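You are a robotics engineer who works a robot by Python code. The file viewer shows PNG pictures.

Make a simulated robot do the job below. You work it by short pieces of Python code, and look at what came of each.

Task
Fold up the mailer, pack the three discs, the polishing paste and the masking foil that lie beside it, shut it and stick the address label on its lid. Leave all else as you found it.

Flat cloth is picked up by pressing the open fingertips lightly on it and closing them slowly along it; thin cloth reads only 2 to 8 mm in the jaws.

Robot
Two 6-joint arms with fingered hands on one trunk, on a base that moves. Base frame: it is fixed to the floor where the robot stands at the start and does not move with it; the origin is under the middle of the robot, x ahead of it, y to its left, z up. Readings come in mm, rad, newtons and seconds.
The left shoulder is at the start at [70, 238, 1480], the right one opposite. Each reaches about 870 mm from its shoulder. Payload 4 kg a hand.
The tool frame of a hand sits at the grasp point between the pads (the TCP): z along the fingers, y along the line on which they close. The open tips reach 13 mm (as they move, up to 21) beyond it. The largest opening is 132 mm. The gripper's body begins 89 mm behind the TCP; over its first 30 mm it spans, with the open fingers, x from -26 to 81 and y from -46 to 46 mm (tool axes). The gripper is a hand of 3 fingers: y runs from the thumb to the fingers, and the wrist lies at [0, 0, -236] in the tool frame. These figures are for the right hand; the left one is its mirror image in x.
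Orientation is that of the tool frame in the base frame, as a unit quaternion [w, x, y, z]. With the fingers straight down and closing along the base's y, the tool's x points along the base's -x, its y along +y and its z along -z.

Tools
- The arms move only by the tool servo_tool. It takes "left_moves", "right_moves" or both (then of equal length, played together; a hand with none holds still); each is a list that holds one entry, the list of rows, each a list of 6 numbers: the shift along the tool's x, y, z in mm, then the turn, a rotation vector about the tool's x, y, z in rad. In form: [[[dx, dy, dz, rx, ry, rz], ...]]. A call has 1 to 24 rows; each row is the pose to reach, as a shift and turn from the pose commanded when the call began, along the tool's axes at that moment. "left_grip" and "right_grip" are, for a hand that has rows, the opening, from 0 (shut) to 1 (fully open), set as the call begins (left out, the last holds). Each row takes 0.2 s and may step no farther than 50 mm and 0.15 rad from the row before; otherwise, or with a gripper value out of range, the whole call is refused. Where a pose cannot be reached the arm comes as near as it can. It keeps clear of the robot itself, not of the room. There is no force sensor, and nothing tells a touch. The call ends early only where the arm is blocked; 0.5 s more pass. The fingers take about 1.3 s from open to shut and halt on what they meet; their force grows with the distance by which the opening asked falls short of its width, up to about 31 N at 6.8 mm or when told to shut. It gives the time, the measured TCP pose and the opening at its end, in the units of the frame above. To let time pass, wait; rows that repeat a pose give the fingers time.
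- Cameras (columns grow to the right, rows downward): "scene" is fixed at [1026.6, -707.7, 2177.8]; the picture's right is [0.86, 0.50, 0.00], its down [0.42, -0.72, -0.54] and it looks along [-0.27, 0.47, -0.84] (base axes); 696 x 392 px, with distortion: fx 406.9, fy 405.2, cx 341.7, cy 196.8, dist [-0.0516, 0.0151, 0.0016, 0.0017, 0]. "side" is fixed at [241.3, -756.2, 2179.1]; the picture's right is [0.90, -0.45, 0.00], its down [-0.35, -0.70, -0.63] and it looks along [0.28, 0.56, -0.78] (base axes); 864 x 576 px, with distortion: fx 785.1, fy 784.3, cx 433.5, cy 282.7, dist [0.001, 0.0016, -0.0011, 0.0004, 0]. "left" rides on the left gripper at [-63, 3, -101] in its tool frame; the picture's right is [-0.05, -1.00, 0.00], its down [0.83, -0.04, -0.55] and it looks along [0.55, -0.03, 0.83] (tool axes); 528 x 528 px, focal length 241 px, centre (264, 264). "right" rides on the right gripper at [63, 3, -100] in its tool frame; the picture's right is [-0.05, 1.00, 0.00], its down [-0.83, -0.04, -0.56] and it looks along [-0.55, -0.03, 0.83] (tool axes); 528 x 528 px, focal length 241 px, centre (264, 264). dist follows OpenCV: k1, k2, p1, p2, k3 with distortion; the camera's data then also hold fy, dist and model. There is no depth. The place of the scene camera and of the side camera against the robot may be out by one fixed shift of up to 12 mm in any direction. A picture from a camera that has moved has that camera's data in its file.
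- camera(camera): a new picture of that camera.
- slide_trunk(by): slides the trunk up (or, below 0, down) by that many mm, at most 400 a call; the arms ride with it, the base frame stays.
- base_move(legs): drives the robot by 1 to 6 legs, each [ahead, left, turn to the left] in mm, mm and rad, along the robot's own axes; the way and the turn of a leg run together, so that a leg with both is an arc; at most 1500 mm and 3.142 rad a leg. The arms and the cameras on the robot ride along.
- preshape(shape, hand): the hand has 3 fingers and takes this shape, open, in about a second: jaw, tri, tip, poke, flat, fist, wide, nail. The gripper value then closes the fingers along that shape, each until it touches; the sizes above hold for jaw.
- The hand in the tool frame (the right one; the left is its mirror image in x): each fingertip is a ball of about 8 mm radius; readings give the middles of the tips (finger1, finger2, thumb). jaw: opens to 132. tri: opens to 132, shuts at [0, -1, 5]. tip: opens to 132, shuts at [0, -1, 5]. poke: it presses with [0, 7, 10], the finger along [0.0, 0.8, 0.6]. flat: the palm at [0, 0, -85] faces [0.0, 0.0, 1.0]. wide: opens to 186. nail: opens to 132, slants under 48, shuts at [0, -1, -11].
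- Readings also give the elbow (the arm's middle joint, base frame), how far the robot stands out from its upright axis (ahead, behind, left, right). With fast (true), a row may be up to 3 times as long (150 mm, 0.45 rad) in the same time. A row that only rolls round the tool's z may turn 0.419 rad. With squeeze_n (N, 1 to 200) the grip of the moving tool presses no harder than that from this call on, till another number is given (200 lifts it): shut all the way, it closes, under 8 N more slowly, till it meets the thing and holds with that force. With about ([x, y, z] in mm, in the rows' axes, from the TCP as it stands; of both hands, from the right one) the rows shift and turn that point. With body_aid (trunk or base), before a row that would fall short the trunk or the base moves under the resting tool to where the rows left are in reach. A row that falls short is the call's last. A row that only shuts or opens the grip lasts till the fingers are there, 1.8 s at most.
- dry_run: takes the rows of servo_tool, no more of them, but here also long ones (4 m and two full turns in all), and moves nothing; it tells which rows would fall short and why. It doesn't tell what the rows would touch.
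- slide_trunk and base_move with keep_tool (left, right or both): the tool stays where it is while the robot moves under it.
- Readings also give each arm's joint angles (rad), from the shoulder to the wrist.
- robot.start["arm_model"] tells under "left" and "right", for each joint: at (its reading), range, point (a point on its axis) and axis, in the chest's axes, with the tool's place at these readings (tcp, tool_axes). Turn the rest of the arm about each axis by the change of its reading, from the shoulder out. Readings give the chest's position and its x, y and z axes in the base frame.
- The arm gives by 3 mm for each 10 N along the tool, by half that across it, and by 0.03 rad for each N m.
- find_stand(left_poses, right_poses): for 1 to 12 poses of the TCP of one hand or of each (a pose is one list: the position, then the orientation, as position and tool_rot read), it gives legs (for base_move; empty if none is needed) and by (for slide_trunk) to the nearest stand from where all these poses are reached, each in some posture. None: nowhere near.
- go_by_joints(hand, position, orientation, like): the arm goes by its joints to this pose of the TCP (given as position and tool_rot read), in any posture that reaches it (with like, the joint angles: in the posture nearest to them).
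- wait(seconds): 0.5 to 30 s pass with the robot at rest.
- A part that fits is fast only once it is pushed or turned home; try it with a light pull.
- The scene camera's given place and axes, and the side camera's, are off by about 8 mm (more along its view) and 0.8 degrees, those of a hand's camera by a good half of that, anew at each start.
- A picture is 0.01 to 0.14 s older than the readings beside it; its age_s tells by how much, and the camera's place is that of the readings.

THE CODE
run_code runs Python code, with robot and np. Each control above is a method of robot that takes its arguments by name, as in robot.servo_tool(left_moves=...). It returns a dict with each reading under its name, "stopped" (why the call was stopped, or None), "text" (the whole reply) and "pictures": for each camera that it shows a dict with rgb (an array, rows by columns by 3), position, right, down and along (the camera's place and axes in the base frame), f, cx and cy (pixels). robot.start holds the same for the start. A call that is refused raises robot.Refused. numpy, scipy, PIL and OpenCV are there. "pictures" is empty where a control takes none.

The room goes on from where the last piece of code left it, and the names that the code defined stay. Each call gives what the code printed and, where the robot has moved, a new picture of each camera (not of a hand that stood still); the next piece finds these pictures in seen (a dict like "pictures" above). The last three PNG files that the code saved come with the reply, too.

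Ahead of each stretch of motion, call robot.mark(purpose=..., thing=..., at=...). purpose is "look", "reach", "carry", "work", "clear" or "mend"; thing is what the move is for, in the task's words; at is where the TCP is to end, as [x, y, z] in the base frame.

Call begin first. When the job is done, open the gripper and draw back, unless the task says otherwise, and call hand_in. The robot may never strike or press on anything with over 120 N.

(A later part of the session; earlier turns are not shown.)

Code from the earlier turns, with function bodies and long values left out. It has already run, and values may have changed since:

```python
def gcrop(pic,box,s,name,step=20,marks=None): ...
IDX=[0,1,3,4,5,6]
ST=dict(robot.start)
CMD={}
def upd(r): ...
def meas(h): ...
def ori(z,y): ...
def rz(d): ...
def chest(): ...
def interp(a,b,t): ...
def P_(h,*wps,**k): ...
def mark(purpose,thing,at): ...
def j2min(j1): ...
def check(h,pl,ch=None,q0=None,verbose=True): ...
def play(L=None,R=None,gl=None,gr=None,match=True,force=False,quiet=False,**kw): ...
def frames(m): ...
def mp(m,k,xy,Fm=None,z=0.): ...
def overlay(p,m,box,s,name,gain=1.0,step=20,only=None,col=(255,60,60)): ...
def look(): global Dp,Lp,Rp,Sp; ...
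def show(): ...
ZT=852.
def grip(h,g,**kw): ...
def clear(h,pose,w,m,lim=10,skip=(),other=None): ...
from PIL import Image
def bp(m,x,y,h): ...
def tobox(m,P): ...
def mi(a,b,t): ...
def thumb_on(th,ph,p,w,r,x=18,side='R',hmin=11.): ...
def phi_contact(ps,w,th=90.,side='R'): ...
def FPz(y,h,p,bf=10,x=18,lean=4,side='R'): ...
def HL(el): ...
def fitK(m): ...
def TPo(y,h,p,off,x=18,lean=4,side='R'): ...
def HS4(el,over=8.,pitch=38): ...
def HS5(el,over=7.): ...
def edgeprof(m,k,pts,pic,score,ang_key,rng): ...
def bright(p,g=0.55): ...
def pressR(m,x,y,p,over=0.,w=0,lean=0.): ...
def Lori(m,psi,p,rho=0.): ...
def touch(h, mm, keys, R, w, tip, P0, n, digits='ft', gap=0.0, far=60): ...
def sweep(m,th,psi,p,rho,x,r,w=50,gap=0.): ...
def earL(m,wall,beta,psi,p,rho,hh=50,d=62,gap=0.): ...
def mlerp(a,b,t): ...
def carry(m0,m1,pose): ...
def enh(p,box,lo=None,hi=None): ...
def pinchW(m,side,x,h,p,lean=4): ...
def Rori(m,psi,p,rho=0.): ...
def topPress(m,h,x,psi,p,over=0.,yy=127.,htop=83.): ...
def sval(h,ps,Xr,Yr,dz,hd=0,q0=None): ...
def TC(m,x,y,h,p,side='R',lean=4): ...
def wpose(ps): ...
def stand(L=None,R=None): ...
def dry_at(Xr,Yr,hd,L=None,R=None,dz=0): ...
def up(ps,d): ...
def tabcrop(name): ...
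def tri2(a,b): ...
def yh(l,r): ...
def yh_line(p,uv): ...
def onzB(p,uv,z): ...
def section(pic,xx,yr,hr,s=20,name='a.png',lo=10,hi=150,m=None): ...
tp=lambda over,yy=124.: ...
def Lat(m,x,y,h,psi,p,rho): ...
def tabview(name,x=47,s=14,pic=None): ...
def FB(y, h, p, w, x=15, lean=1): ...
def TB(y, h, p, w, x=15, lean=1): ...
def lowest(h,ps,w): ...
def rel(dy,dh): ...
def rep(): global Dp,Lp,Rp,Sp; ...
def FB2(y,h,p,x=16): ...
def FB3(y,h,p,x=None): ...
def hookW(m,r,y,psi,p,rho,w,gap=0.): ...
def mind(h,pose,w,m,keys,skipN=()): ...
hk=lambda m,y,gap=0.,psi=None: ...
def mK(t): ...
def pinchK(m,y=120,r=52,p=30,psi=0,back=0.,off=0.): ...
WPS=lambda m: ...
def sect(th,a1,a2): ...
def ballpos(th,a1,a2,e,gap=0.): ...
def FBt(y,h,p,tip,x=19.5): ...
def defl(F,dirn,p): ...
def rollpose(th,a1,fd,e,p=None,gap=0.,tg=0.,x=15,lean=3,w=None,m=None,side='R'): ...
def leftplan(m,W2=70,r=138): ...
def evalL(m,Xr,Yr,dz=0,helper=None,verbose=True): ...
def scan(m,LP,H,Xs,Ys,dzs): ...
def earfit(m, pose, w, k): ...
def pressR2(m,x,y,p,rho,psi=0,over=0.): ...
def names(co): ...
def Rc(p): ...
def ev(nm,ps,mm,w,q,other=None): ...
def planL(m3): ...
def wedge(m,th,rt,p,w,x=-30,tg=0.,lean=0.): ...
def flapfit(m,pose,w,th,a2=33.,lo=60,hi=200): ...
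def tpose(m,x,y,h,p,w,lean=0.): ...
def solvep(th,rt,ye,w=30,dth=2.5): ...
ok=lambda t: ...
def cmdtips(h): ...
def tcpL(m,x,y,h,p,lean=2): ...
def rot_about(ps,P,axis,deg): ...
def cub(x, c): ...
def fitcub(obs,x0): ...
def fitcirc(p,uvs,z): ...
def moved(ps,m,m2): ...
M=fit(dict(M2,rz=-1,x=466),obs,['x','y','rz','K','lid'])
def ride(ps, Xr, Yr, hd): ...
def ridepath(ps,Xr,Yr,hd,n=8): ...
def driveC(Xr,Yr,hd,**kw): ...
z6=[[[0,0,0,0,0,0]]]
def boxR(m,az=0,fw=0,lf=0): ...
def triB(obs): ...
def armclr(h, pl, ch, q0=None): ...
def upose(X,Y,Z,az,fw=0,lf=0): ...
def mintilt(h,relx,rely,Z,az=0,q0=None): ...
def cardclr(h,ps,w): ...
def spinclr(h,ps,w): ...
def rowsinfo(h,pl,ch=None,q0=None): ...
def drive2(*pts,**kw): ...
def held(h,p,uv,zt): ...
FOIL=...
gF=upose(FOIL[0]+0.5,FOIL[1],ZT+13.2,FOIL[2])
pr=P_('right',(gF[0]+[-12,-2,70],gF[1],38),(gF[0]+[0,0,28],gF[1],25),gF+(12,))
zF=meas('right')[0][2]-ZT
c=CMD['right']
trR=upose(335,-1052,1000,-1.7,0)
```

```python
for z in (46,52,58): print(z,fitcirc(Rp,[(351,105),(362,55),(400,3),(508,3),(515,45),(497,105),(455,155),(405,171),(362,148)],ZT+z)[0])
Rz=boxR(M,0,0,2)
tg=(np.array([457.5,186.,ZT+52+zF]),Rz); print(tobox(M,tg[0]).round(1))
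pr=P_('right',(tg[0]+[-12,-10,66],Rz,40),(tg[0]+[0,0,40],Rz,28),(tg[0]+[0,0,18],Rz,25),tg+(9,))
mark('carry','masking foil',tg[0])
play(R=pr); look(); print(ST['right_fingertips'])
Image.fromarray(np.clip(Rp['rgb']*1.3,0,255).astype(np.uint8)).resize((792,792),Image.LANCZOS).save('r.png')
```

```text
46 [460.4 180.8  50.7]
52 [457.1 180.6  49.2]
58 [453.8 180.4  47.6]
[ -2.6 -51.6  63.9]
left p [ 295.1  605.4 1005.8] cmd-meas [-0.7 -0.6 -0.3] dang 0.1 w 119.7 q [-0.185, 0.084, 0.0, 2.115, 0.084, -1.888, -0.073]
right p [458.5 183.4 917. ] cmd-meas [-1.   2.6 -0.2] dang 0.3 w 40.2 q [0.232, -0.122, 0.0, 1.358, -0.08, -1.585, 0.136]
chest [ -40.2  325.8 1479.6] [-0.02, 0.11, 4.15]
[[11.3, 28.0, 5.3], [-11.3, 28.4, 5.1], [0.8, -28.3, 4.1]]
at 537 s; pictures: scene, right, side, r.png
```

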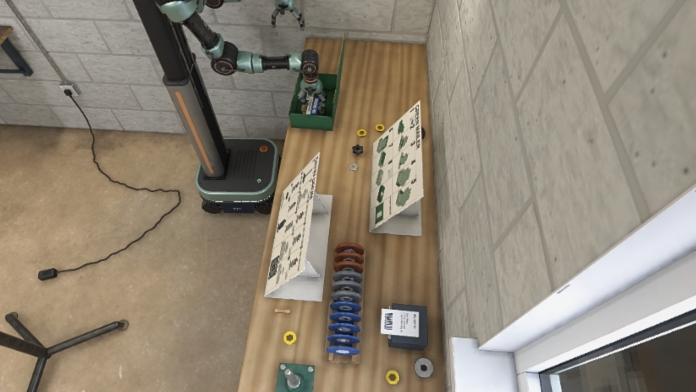

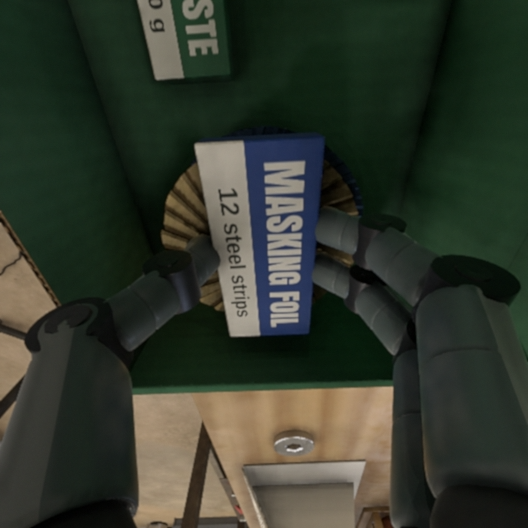

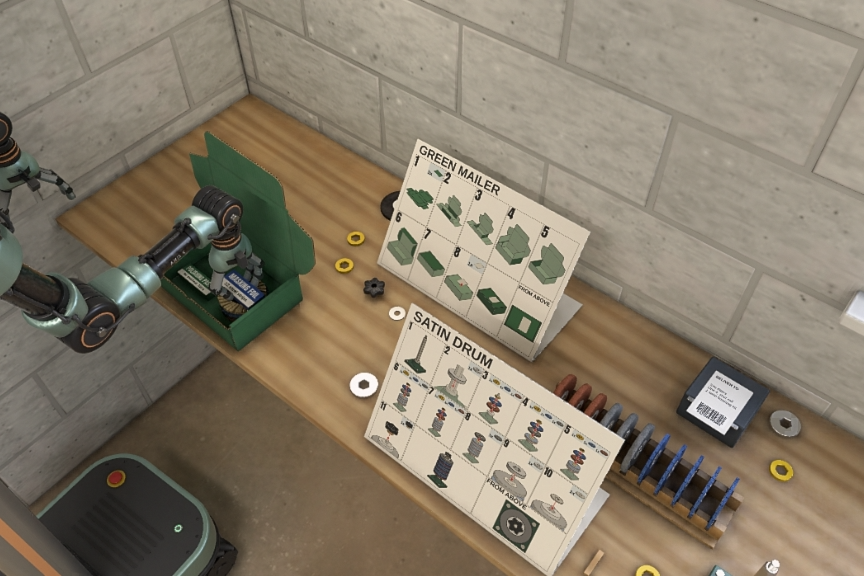

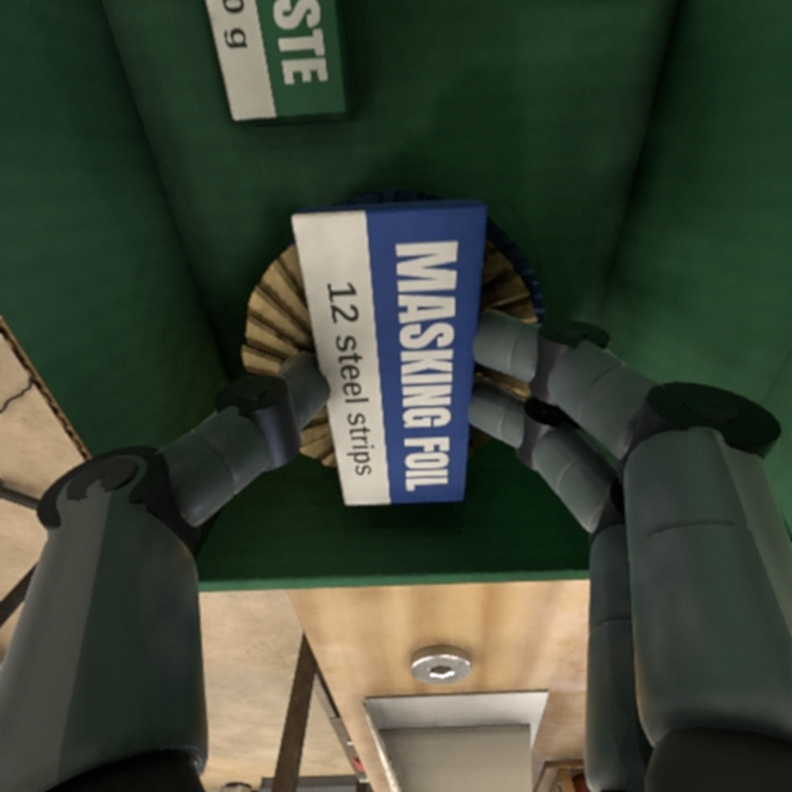

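```python
def tuckpose(m,h,tau,e=43,y=100,psi=0.,lag=0.):
    sg=1 if h=='left' else -1; mm=dict(m,tuck=tau); Fm=frames(mm); F2=frames(dict(m,tuck=tau+lag)); u,v,n=F2['tuck'][:3,:3].T
    z=-sg*v*np.cos(np.radians(psi))+u*np.sin(np.radians(psi)); R=ori(z,-n)
    return mp(mm,'tuck',(342+e,sg*y),Fm)-R[:,2]*4,R
def wingpose(m,h,beta,r=112,d=46,p=45,yaw=None,back=0.):
    sg=1 if h=='left' else -1; k='WL' if sg>0 else 'WR'; mm=dict(m,**{k:beta}); Fm=frames(mm); F2=frames(dict(m,**{k:beta if yaw is None else yaw})); u,v,n=F2[k][:3,:3].T
    z=-sg*v*np.cos(np.radians(p))-u*np.sin(np.radians(p)); R=ori(z,-n)
    return mp(mm,k,(167+r,sg*(122+d)),Fm)-R[:,2]*(4+back),R
def closeplan(m):
    out=[]
    for t in (0,45,90,127): out.append(('T%d'%t,[tuckpose(m,h,t) for h in ('left','right')],dict(m,tuck=t),2))
    m2=dict(m,tuck=80)
    for b,yw in ((0,0),(30,32),(60,58),(95,75)): out.append(('W%d'%b,[wingpose(m2,h,b,yaw=yw) for h in ('left','right')],dict(m2,WL=b,WR=b),2))
    for l in (25,55):
        m3_=dict(m2,lid=l+4); out.append(('L%d'%l,[wingpose(m3_,h,93,yaw=75) for h in ('left','right')],dict(m3_,WL=93,WR=93),2))
    return out
CP=closeplan(M)
def evalplan(CP,Xr,dz=0,qs=None):
    Yr=M['y']+(Xr-M['x'])*np.tan(np.radians(M['rz'])); ch=(np.array([Xr,Yr,1479.+dz]),rz(M['rz']))
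    qs=qs or [np.array([0.3,0.3,0,1.3,1.5,-1.4,-0.6])]*2
    for nm,pp,mm,w in CP:
        t=nm.ljust(5)
        for i,h in enumerate(('left','right')):
            e,ym,q=check(h,[pp[i]],ch=ch,q0=qs[i],verbose=False); qs[i]=q
            if i==0: t+=' e%.0f Y%.0f s%.2f q%s'%(e,ym,q[1]-j2min(q[0]),np.round(q[IDX],2).tolist())
            else: t+=' | e%.0f card %.0f'%(e,armclr(h,[pp[i]],ch,q0=q)[0])
        print(t,[c for c in clear('left',pp[0],w,mm,lim=6) if 'tip' not in c and 'dist' not in c])
for Xr in (30,90): print(Xr); evalplan(CP,Xr)
```

```text
30
T0    e0 Y636 s0.39 q[0.46, 0.2, 0.99, 1.74, -1.68, -0.04] | e0 card 62 []
T45   e0 Y637 s0.37 q[0.34, 0.21, 1.13, 1.76, -1.66, -0.8] | e0 card 59 []
T90   e0 Y637 s0.36 q[0.31, 0.21, 1.08, 1.75, -1.67, -1.67] | e0 card 60 []
T127  e0 Y637 s0.36 q[0.38, 0.19, 0.9, 1.72, -1.69, -2.43] | e0 card 62 ['WL:tprox -3']
W0    e0 Y633 s0.40 q[0.45, 0.22, 1.21, 0.99, -1.74, 0.06] | e0 card 95 []
W30   e0 Y632 s0.38 q[0.07, 0.23, 1.75, 0.87, -1.41, 0.65] | e0 card 146 []
W60   e0 Y556 s0.13 q[-0.14, -0.02, 2.01, 0.39, -1.27, 1.02] | e0 card 236 []
W95   e0 Y465 s-0.25 q[-0.24, -0.4, 2.06, -0.06, -1.15, 1.09] | e0 card 307 []
L25   e0 Y471 s-0.16 q[-0.59, -0.31, 1.91, 0.94, -0.3, 0.15] | e0 card 365 []
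L55   e0 Y515 s-0.00 q[-0.36, -0.15, 1.1, 2.83, -0.98, -1.72] | e0 card 435 ['F:tprox -3']
90
T0    e0 Y636 s0.39 q[0.23, 0.24, 1.31, 1.8, -1.63, 0.05] | e0 card 62 []
T45   e0 Y637 s0.41 q[0.13, 0.26, 1.41, 1.82, -1.61, -0.74] | e0 card 59 []
T90   e0 Y637 s0.40 q[0.09, 0.25, 1.35, 1.81, -1.62, -1.62] | e0 card 60 []
T127  e0 Y637 s0.37 q[0.14, 0.22, 1.21, 1.78, -1.65, -2.35] | e0 card 62 ['WL:tprox -3']
W0    e0 Y640 s0.42 q[0.24, 0.27, 1.49, 1.06, -1.75, 0.16] | e0 card 95 []
W30   e0 Y652 s0.44 q[-0.12, 0.29, 1.95, 0.91, -1.37, 0.71] | e0 card 146 []
W60   e0 Y554 s0.13 q[-0.33, -0.02, 2.18, 0.39, -1.25, 1.0] | e0 card 236 []
W95   e11 Y480 s-0.25 q[-0.43, -0.4, 2.21, 0.05, -1.13, 1.0] | e9 card 294 []
L25   e0 Y471 s-0.19 q[-0.78, -0.34, 1.98, 1.31, -0.32, -0.24] | e0 card 365 []
L55   e0 Y513 s-0.01 q[-0.49, -0.16, 1.16, 2.82, -1.05, -1.73] | e0 card 435 ['F:tprox -3']
at 537 s; pictures: none, as the robot has not moved
```

```python
def wingpose(m,h,beta,r=118,d=46,p=42,dl=0.,back=0.,lead=0.):
    sg=1 if h=='left' else -1; k='WL' if sg>0 else 'WR'; mm=dict(m,**{k:beta}); Fm=frames(mm); F2=frames(dict(m,**{k:beta+lead})); u,v,n=F2[k][:3,:3].T
    z=-sg*v*np.cos(np.radians(p))-u*np.sin(np.radians(p)); a=np.radians(dl)
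    z2=z*np.cos(a)+n*np.sin(a); R=ori(z2,-n)
    return mp(mm,k,(167+r,sg*(122+d)),Fm)-R[:,2]*(4+back),R
def closeplan(m,p=42,DL=25):
    out=[]
    m2=dict(m,tuck=80)
    for b,dl in ((0,0),(30,0),(50,3),(70,12),(95,DL)): out.append(('W%d'%b,[wingpose(m2,h,b,dl=dl,p=p) for h in ('left','right')],dict(m2,WL=b,WR=b),2))
    for l in (10,20,30,40,50):
        m3_=dict(m2,lid=l+4); out.append(('L%d'%l,[wingpose(m3_,h,93,dl=DL,p=p) for h in ('left','right')],dict(m3_,WL=93,WR=93),2))
    return out
for Xr,p,DL in ((20,42,25),(20,42,28)): print(Xr,p,DL); evalplan(closeplan(M,p,DL),Xr)
```

```text
20 42 25
W0    e0 Y642 s0.42 q[0.49, 0.23, 1.13, 1.04, -1.73, 0.03] | e0 card 86 []
W30   e0 Y639 s0.40 q[0.11, 0.25, 1.69, 0.96, -1.39, 0.6] | e0 card 136 []
W50   e0 Y609 s0.30 q[-0.05, 0.15, 1.9, 0.7, -1.27, 0.91] | e0 card 193 []
W70   e0 Y570 s0.18 q[-0.13, 0.03, 1.99, 0.51, -1.21, 1.14] | e0 card 231 []
W95   e0 Y511 s-0.01 q[-0.22, -0.16, 2.03, 0.32, -1.09, 1.34] | e0 card 273 []
L10   e0 Y525 s0.03 q[-0.42, -0.12, 2.01, 0.6, -0.71, 1.0] | e0 card 294 []
L20   e0 Y531 s0.04 q[-0.5, -0.11, 1.91, 1.03, -0.48, 0.51] | e0 card 318 []
L30   e0 Y538 s0.06 q[-0.52, -0.09, 1.75, 1.81, -0.44, -0.32] | e0 card 342 []
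L40   e0 Y543 s0.08 q[-0.48, -0.07, 1.52, 2.36, -0.63, -0.93] | e0 card 367 []
L50   e0 Y546 s0.09 q[-0.36, -0.06, 1.21, 2.6, -0.93, -1.24] | e0 card 392 []
20 42 28
W0    e0 Y642 s0.42 q[0.49, 0.23, 1.13, 1.04, -1.73, 0.03] | e0 card 86 []
W30   e0 Y639 s0.40 q[0.11, 0.25, 1.69, 0.96, -1.39, 0.6] | e0 card 136 []
W50   e0 Y609 s0.30 q[-0.05, 0.15, 1.9, 0.7, -1.27, 0.91] | e0 card 193 []
W70   e0 Y570 s0.18 q[-0.13, 0.03, 1.99, 0.51, -1.21, 1.14] | e0 card 231 []
W95   e0 Y529 s0.05 q[-0.21, -0.1, 2.02, 0.42, -1.08, 1.33] | e0 card 261 []
L10   e0 Y543 s0.08 q[-0.4, -0.07, 2.0, 0.69, -0.73, 0.98] | e0 card 283 []
L20   e0 Y547 s0.09 q[-0.49, -0.06, 1.9, 1.11, -0.51, 0.49] | e0 card 307 []
L30   e0 Y550 s0.10 q[-0.51, -0.05, 1.74, 1.81, -0.48, -0.28] | e0 card 332 []
L40   e0 Y553 s0.11 q[-0.46, -0.04, 1.51, 2.32, -0.66, -0.87] | e0 card 357 []
L50   e0 Y554 s0.12 q[-0.35, -0.03, 1.2, 2.56, -0.95, -1.19] | e0 card 381 []
at 537 s; pictures: none, as the robot has not moved
```

```python
c=CMD['right']; dn=(c[0]-[0,0,2.5],c[1])
mark('carry','masking foil',dn[0]); play(R=[dn],quiet=True)
trR=upose(372,105,1012,2,2)
pr=[dn]+P_('right',(dn[0]+[0,0,14],dn[1],14),(dn[0]+[-6,-6,60],dn[1],30),trR+(42,))
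mark('clear','masking foil',trR[0])
play(R=pr,gr=66/132,quiet=True)
STC=(35,M['y']+(35-M['x'])*np.tan(np.radians(M['rz'])),M['rz'])
print(STC,[clear('left',ps,120,M,lim=25) for ps in ridepath(CMD['left'],*STC)],[clear('right',ps,66,M,lim=25) for ps in ridepath(CMD['right'],*STC)])
mark('reach','mailer: tuck flap',tuckpose(M,'right',0)[0])
drive2((STC[0]-2,STC[1],STC[2])); show(); look()
overlay(Dp,M,(120,110,380,370),4,'d.png',gain=1.5,step=20,only=('base','K','lid','tuck','WL','WR','F'))
```

```text
(35, np.float64(252.47340550525766), -2.0164855726595334) [[], [], [], [], [], [], [], []] [[], [], [], [], [], [], [], []]
robot 36.6 250.6 -1.77 None
left p [ 399.4  489.6 1005.9] cmd-meas [0. 0. 0.] dang 0.0 w 119.7 q [-0.183, 0.082, 0.0, 2.115, 0.084, -1.89, -0.073]
right p [ 425.9  -14.5 1012.9] cmd-meas [0. 0. 0.] dang 0.0 w 65.7 q [-0.042, 0.066, 0.0, 2.005, 0.07, -1.925, 0.066]
chest [  37.6  247.  1480.1] [0.08, 0.16, -1.84]
at 542 s; pictures: scene, right, left, side, d.png
```

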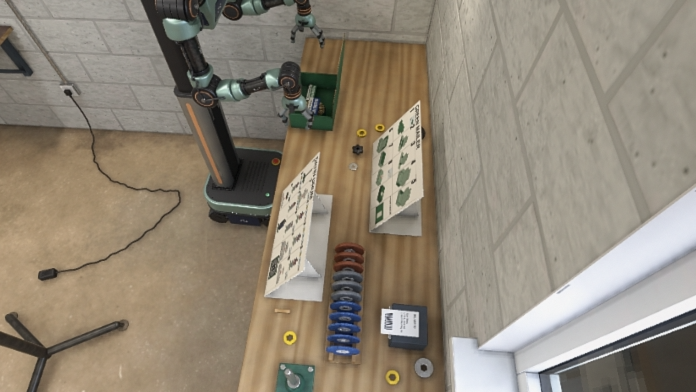

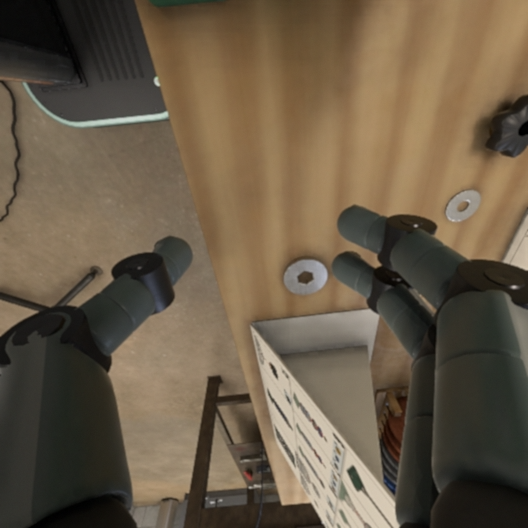

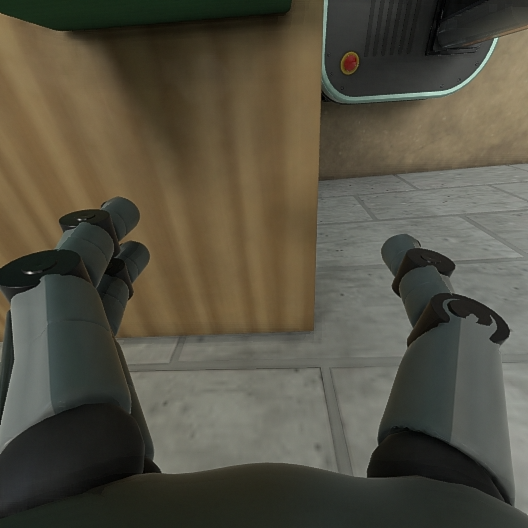

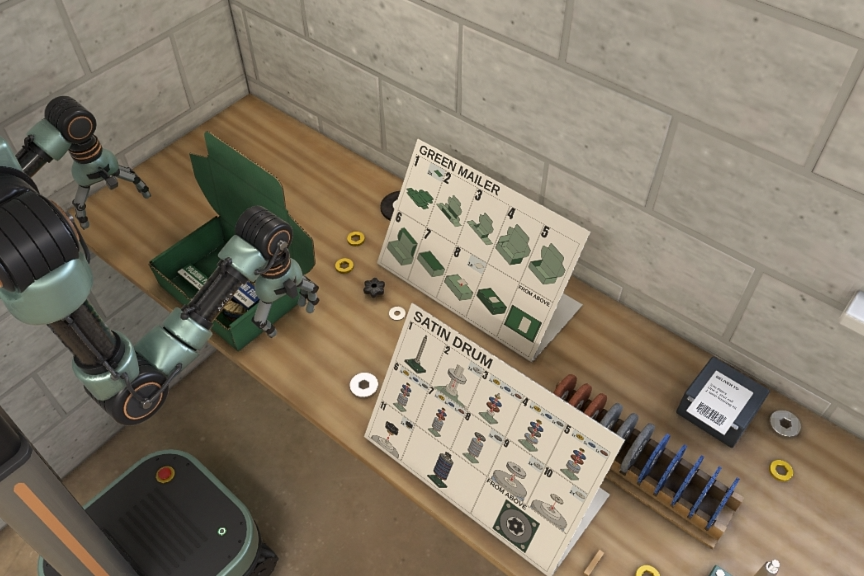

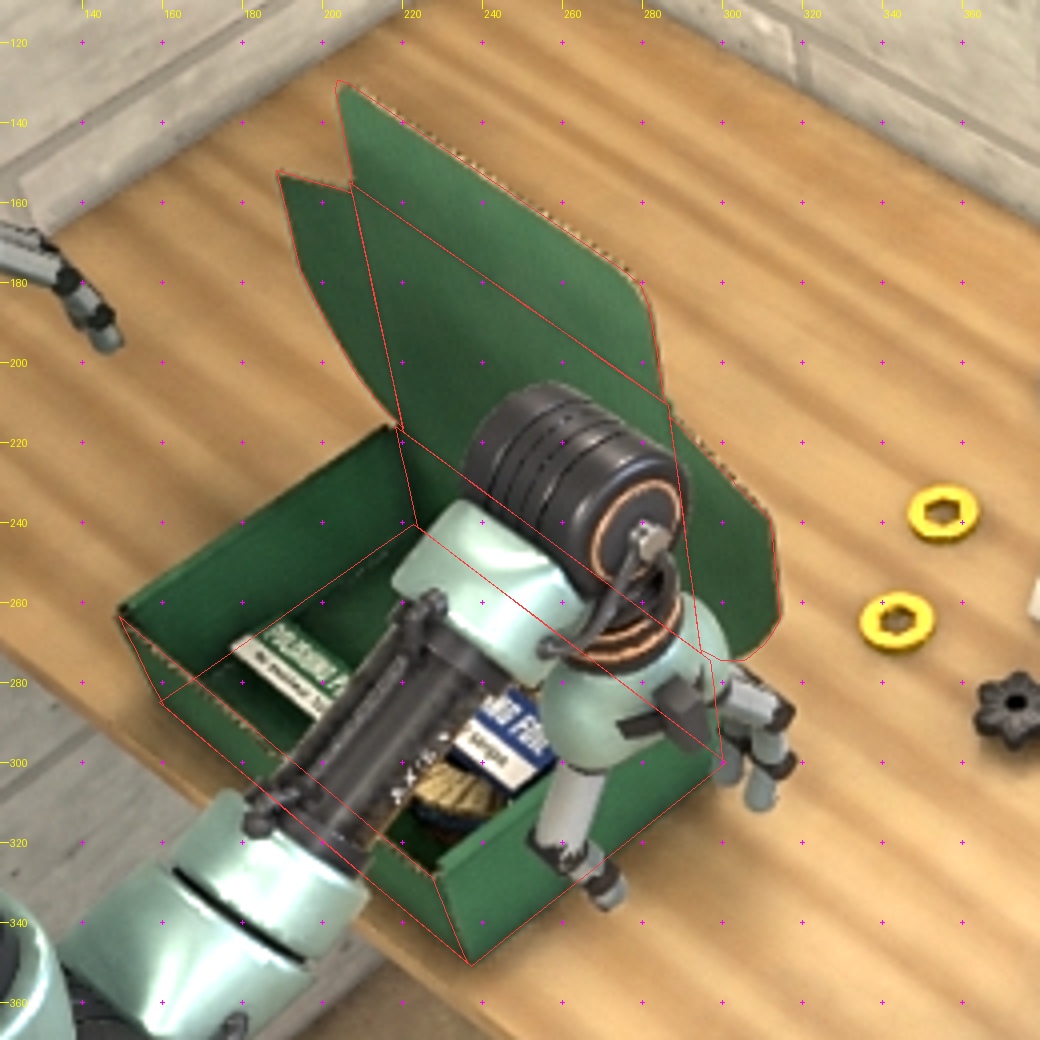

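```python
HH=('left','right')
def mirror(m,h,x,y,hh,psi,p,rho=0.):
    return (bp(m,x,y,hh),Lori(m,psi,p,rho)) if h=='left' else (bp(m,x,-y,hh),Rori(m,psi,p,rho))
PLS={}
for h in HH:
    pre=tuckpose(M,h,0,y=140)
    PLS[h]=P_(h,mirror(M,h,0,200,235,0,48),mirror(M,h,70,160,292,0,14),pre,v=35,w=0.14)
    check(h,PLS[h]); print([c for ps in PLS[h] for c in clear(h,ps,50,M,lim=14)], armclr(h,PLS[h],chest())[0])
mark('reach','mailer: tuck flap',PLS['right'][-1][0])
play(L=PLS['left'],R=PLS['right'],gl=44/132,gr=44/132); look()
overlay(Lp,M,(0,0,528,528),1.5,'l.png',gain=1.3,step=40,only=('lid','tuck','WL','K'))
overlay(Rp,M,(0,0,528,528),1.5,'r.png',gain=1.3,step=40,only=('lid','tuck','WR','K'))
```

```text
left n 13 ikerr 0.0 margin 0.10 self 0.33 |j6|>1.66 jump 0.24 armYmax 699 armZmin 1094 q [0.47, 0.28, 0.0, 0.95, 1.8, -1.73, -0.07]
[] 696.5126161788094
right n 13 ikerr 0.0 margin 0.07 self 0.30 |j6|>1.66 jump 0.22 armYmax 32 armZmin 1094 q [0.45, 0.27, 0.0, 0.98, 1.8, -1.72, -0.05]
[] 24.805943048133628
left p [ 577.7  378.9 1146.5] cmd-meas [-1.8 -1.4  2.2] dang 0.2 w 43.7 q [0.463, 0.279, 0.0, 0.965, 1.799, -1.733, -0.061]
right p [ 565.3   91.8 1148.3] cmd-meas [ 0.4 -2.1  0.4] dang 0.2 w 44.3 q [0.435, 0.278, 0.0, 1.014, 1.806, -1.716, -0.042]
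chest [  38.4  250.4 1479.7] [0.0, 0.18, -1.83]
at 546 s; pictures: scene, right, left, side, l.png, r.png
```

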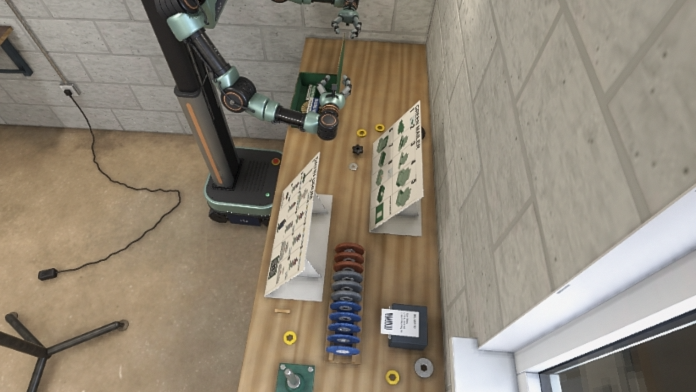

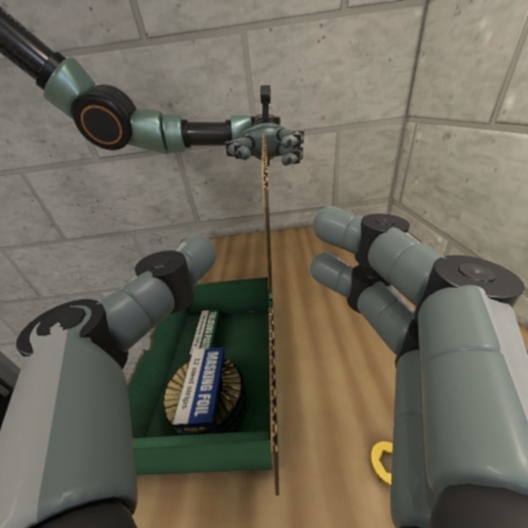

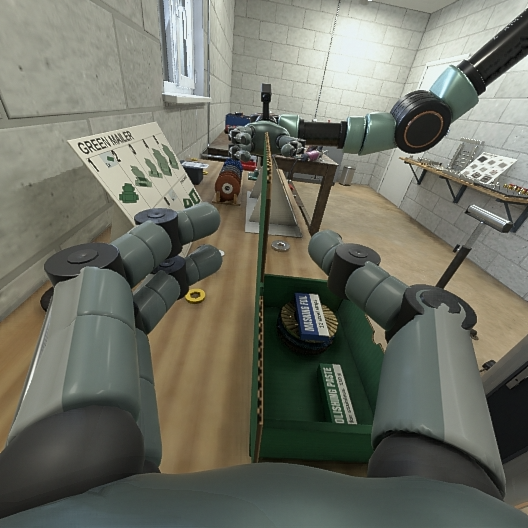

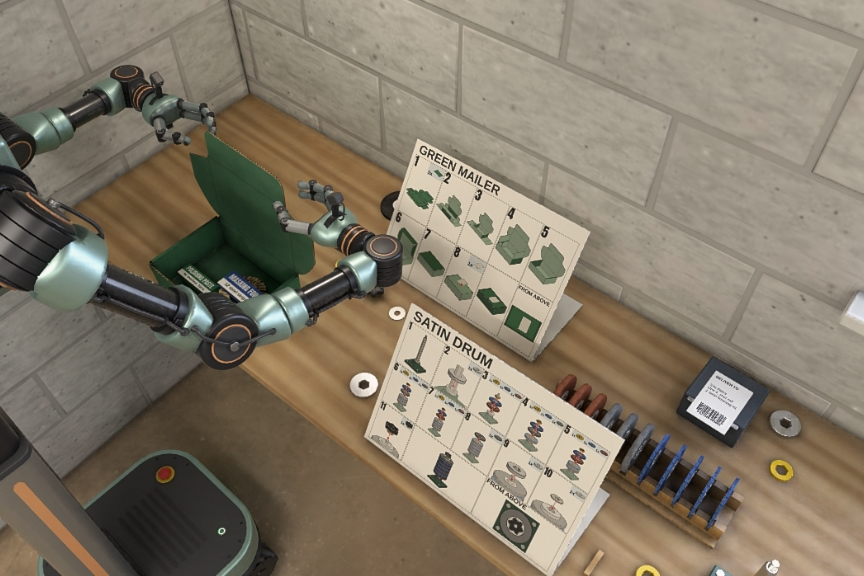

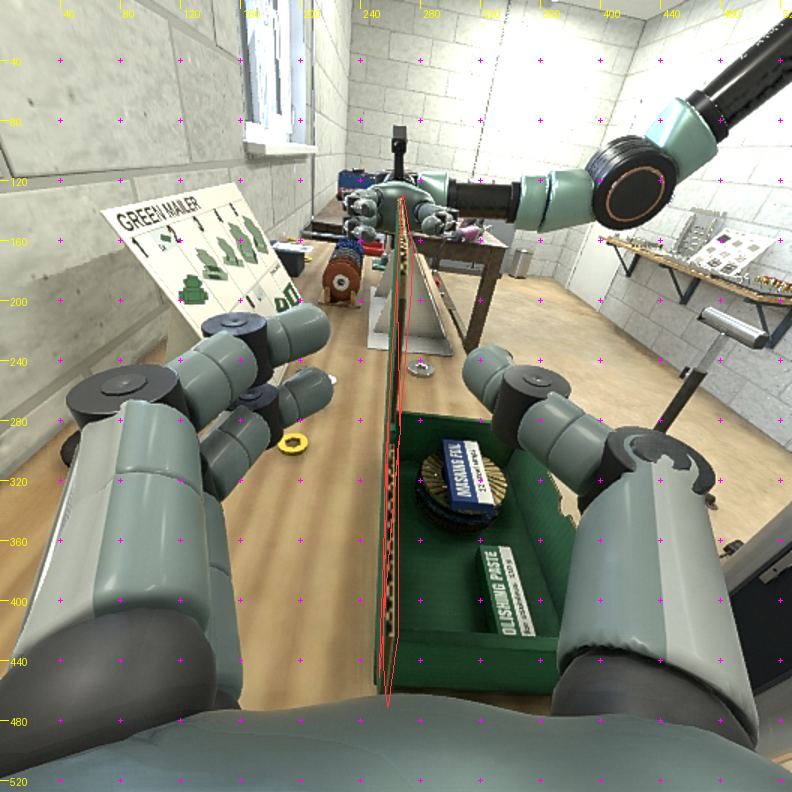

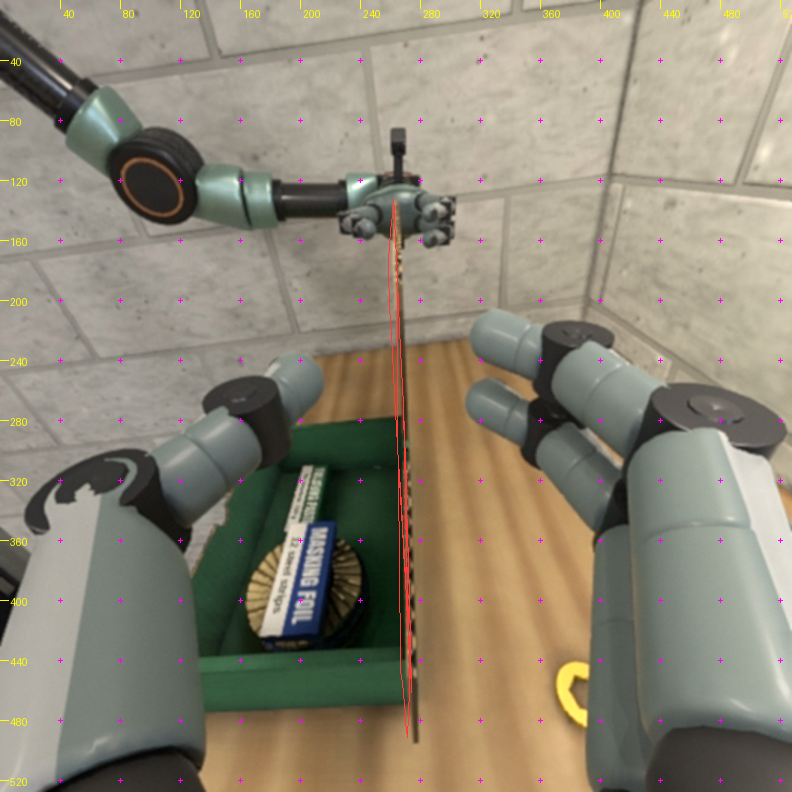

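```python
M['lid']=-0.2
G={h:tuckpose(M,h,0) for h in HH}
mark('reach','mailer: tuck flap',G['right'][0])
play(L=P_('left',G['left'],v=16),R=P_('right',G['right'],v=16),quiet=True)
r=upd(robot.servo_tool(left_moves=z6,right_moves=z6,left_grip=0,right_grip=0,squeeze_n=200)); show()
print(ST['left_fingertips'],ST['right_fingertips']); look()
overlay(Lp,M,(0,0,528,528),1.5,'l.png',gain=1.3,step=40,only=('lid','tuck','WL','K'))
overlay(Rp,M,(0,0,528,528),1.5,'r.png',gain=1.3,step=40,only=('lid','tuck','WR','K'))
```

```text
left p [ 577.3  339.5 1149.3] cmd-meas [-1.5 -2.  -0.7] dang 0.2 w 0.4 q [0.436, 0.208, 0.0, 1.035, 1.751, -1.681, -0.016]
right p [ 565.2  131.1 1149.7] cmd-meas [ 3.3 -1.5 -1.1] dang 0.3 w 1.1 q [0.408, 0.206, 0.0, 1.082, 1.751, -1.667, 0.002]
chest [  38.1  250.8 1479.7] [-0.01, 0.16, -1.83]
[[-12.1, 5.2, 4.2], [12.4, 5.2, 5.4], [0.6, -9.5, 4.0]] [[11.9, 8.6, 5.2], [-12.2, 7.9, 3.7], [-0.2, -6.2, 2.2]]
at 550 s; pictures: scene, right, left, side, l.png, r.png
```

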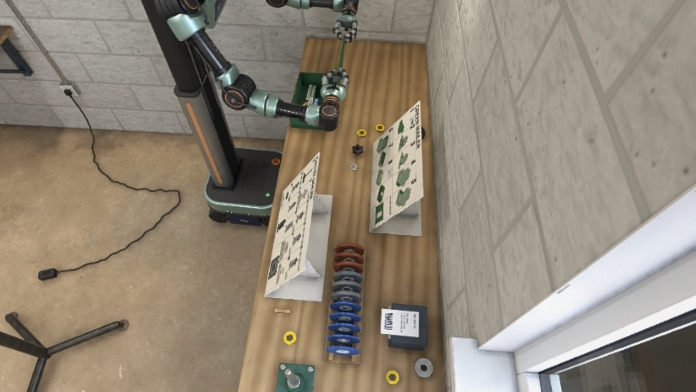

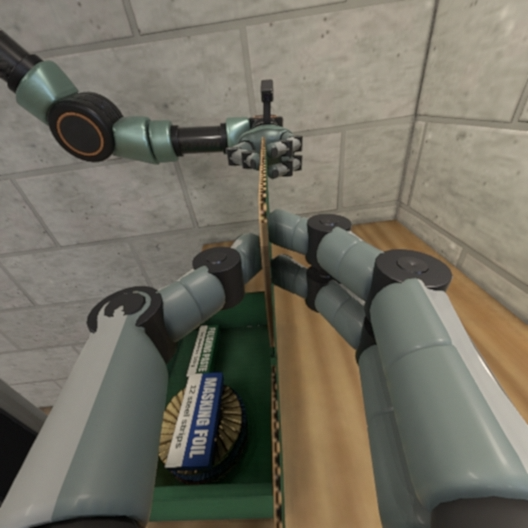

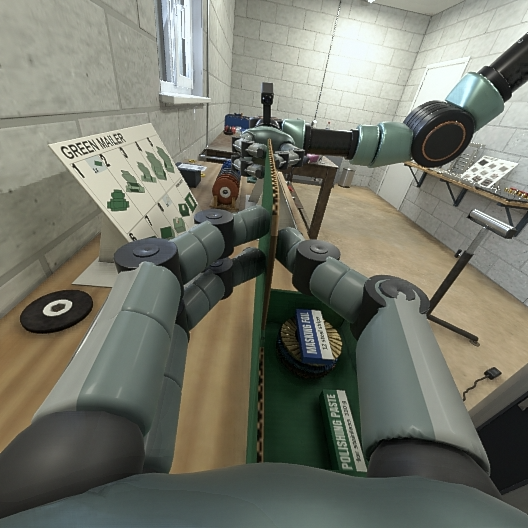

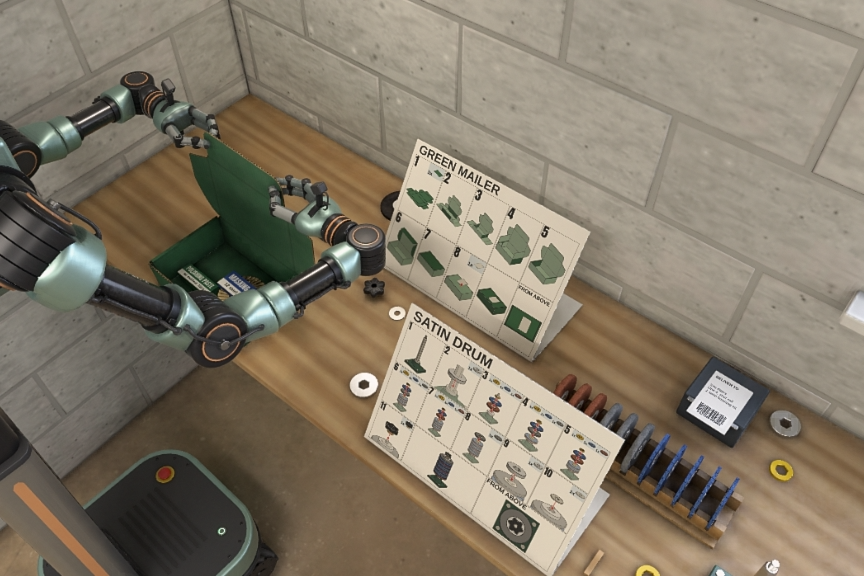

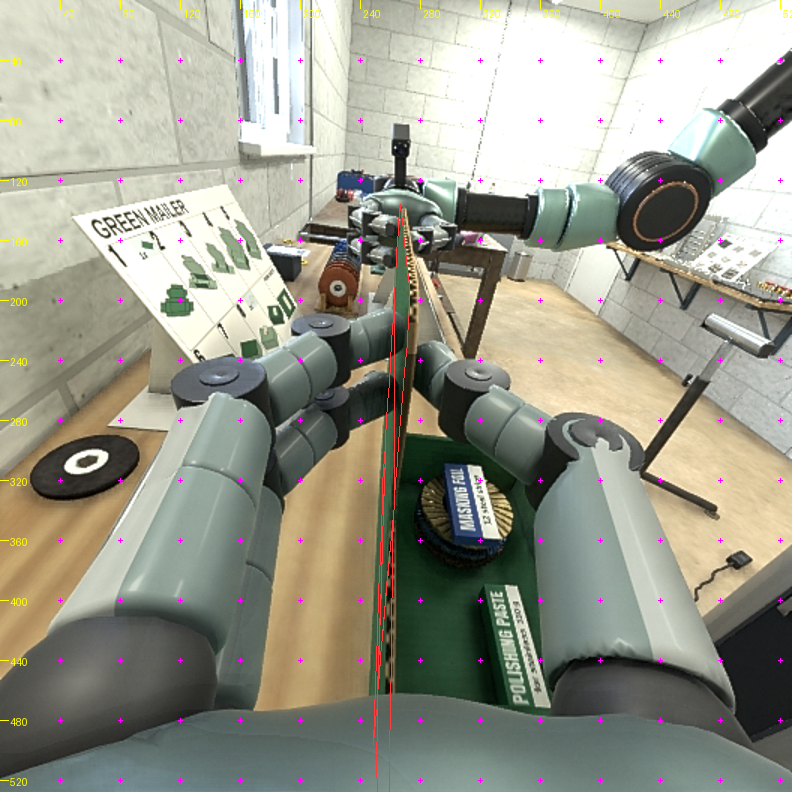

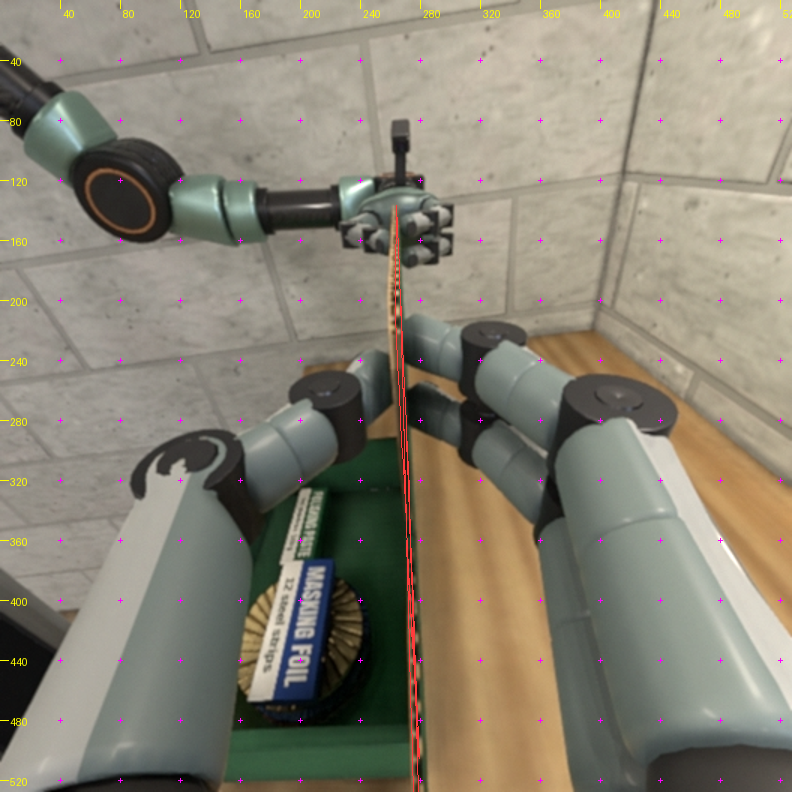

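```python
def both(f,args): return {h:[f(h,a) for a in args] for h in HH}
PL2=both(lambda h,t:tuckpose(M,h,t),np.linspace(7.8,70,9))
mark('work','mailer: fold the tuck flap',PL2['right'][-1][0])
play(L=PL2['left'],R=PL2['right']); look(); print(ST['left_fingertips'],ST['right_fingertips'])
mt=dict(M,tuck=70)
overlay(Lp,mt,(0,0,528,528),1.5,'l.png',gain=1.3,step=40,only=('lid','tuck','WL','K'))
overlay(Dp,mt,(120,90,380,370),3.5,'d.png',gain=1.5,step=20,only=('base','K','lid','tuck','WL','WR','F'))
```

```text
left p [ 531.8  341.3 1126.5] cmd-meas [ 1.6 -2.3 -3.1] dang 0.5 w 0.5 q [0.286, 0.223, 0.0, 1.169, 1.784, -1.662, -1.262]
right p [ 523.6  132.7 1124.8] cmd-meas [ 2.5 -1.6 -1.4] dang 0.1 w 1.0 q [0.269, 0.218, 0.0, 1.194, 1.773, -1.648, -1.248]
chest [  35.9  249.8 1479.1] [0.01, 0.07, -1.83]
[[-12.2, 6.0, 4.0], [12.7, 3.6, 5.8], [-0.8, -8.4, 2.9]] [[11.9, 8.6, 5.2], [-11.5, 6.8, 3.8], [-0.2, -6.2, 2.2]]
at 552 s; pictures: scene, right, left, side, l.png, d.png
```

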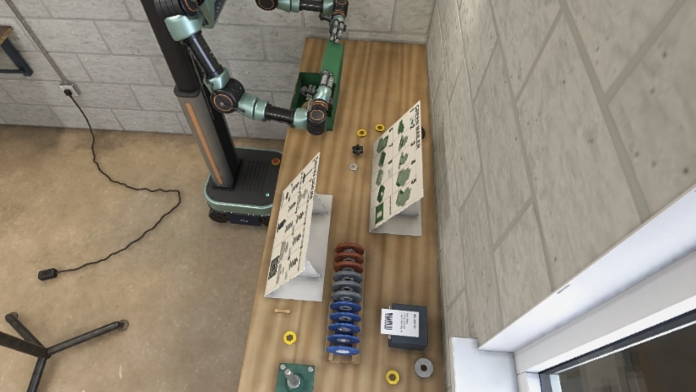

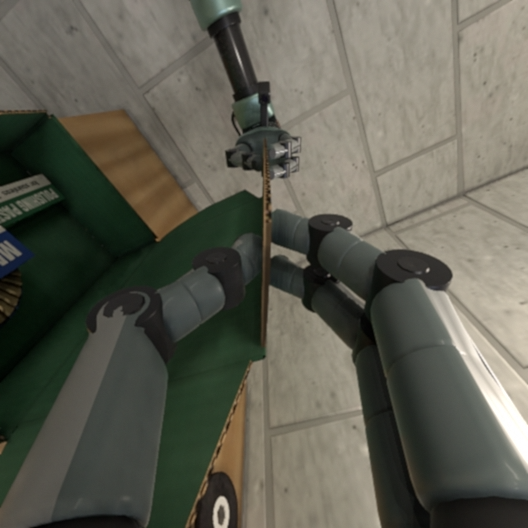

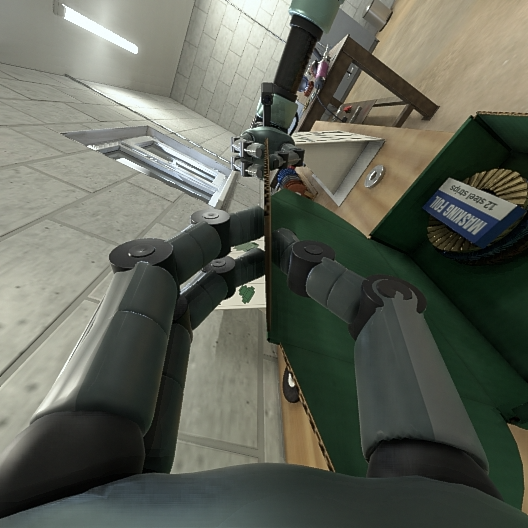

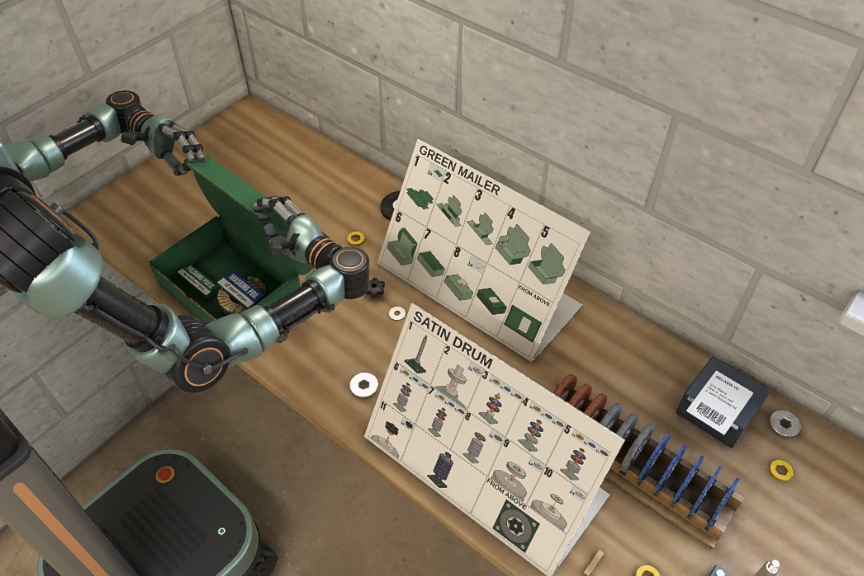

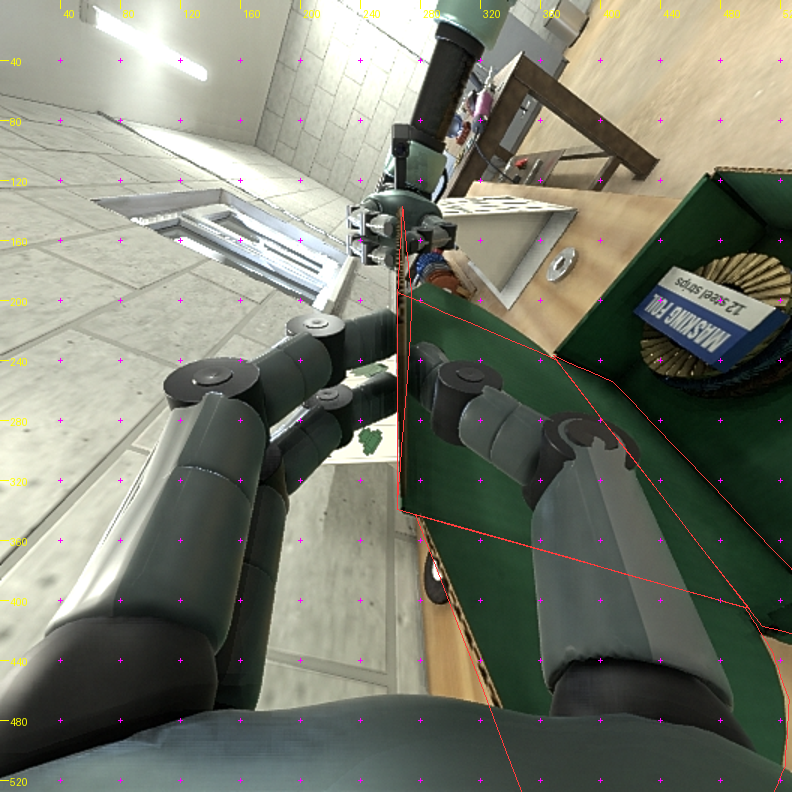

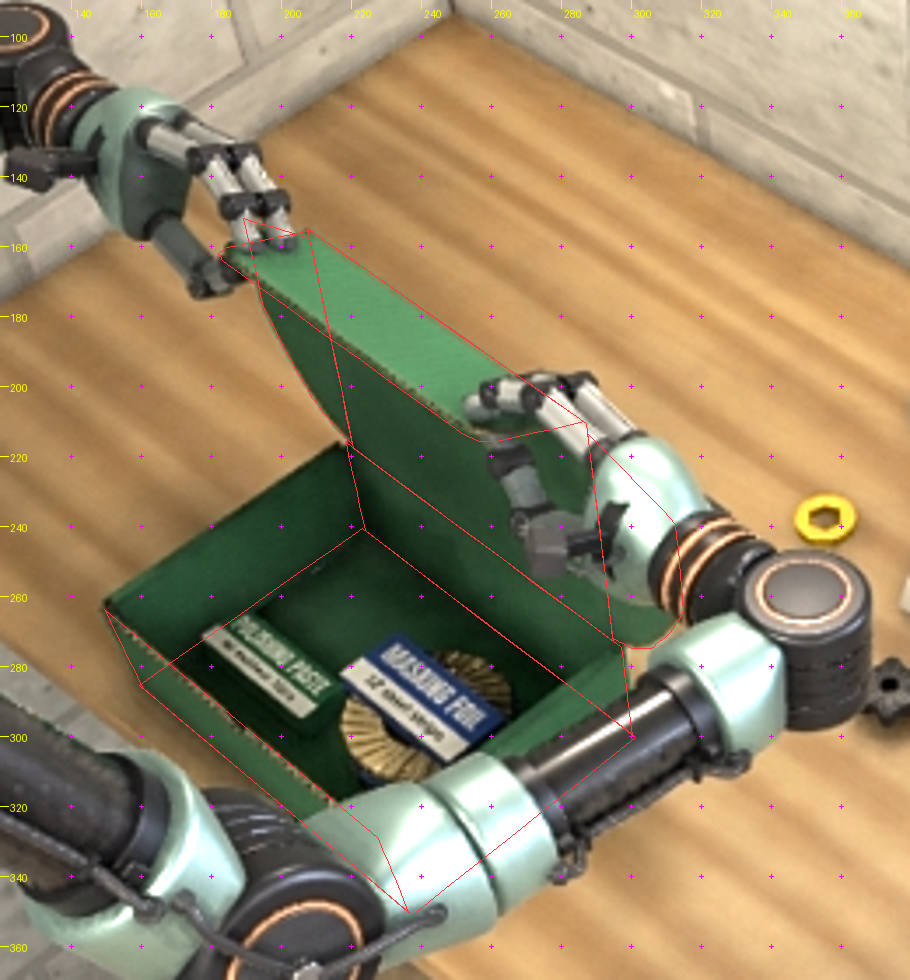

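```python
PL2=both(lambda h,t:tuckpose(M,h,t),list(np.linspace(78,126,7))+[127,127]+list(np.linspace(119,87,5)))
mark('work','mailer: fold the tuck flap',PL2['right'][-1][0])
play(L=PL2['left'],R=PL2['right']); look(); print(ST['left_fingertips'],ST['right_fingertips'])
mt=dict(M,tuck=87)
overlay(Dp,mt,(120,90,380,370),3.5,'d.png',gain=1.5,step=20,only=('base','K','lid','tuck','WL','WR','F'))
m2=dict(M,tuck=80)
PLS={}
for h in HH:
    out=tuckpose(M,h,85,y=142); pre=wingpose(m2,h,0,back=48); R_=interp(out,pre,0.55)[1]
    sg=1 if h=='left' else -1
    PLS[h]=P_(h,out+(22,),(bp(M,84,sg*205,262),R_),pre,v=30,w=0.145)
    check(h,PLS[h]); print([(i,c) for i,ps in enumerate(PLS[h]) for c in clear(h,ps,36,m2,lim=8)], armclr(h,PLS[h],chest())[0])
```

```text
left p [ 530.6  340.1 1113.6] cmd-meas [-0.6 -1.  -2.4] dang 0.5 w 1.1 q [0.286, 0.218, 0.0, 1.127, 1.773, -1.67, -1.599]
right p [ 521.1  131.5 1112.9] cmd-meas [ 1.5 -0.3 -1.7] dang 0.1 w 1.0 q [0.269, 0.215, 0.0, 1.154, 1.768, -1.656, -1.585]
chest [  36.1  250.2 1479.7] [0.01, 0.13, -1.83]
[[-12.2, 6.0, 4.0], [12.7, 3.6, 5.8], [-0.8, -8.4, 2.9]] [[12.7, 7.3, 3.7], [-12.6, 5.2, 3.4], [-0.1, -6.8, 3.3]]
left n 15 ikerr 0.0 margin 0.21 self 0.40 |j6|>1.56 jump 0.15 armYmax 717 armZmin 1057 q [0.47, 0.32, 0.0, 1.23, 1.14, -1.8, 0.09]
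[] 758.3094067108617
right n 15 ikerr 0.0 margin 0.21 self 0.40 |j6|>1.55 jump 0.15 armYmax -1 armZmin 1057 q [0.46, 0.33, 0.0, 1.24, 1.15, -1.8, 0.1]
[] 14.3373366397755
at 555 s; pictures: scene, right, left, side, d.png
```

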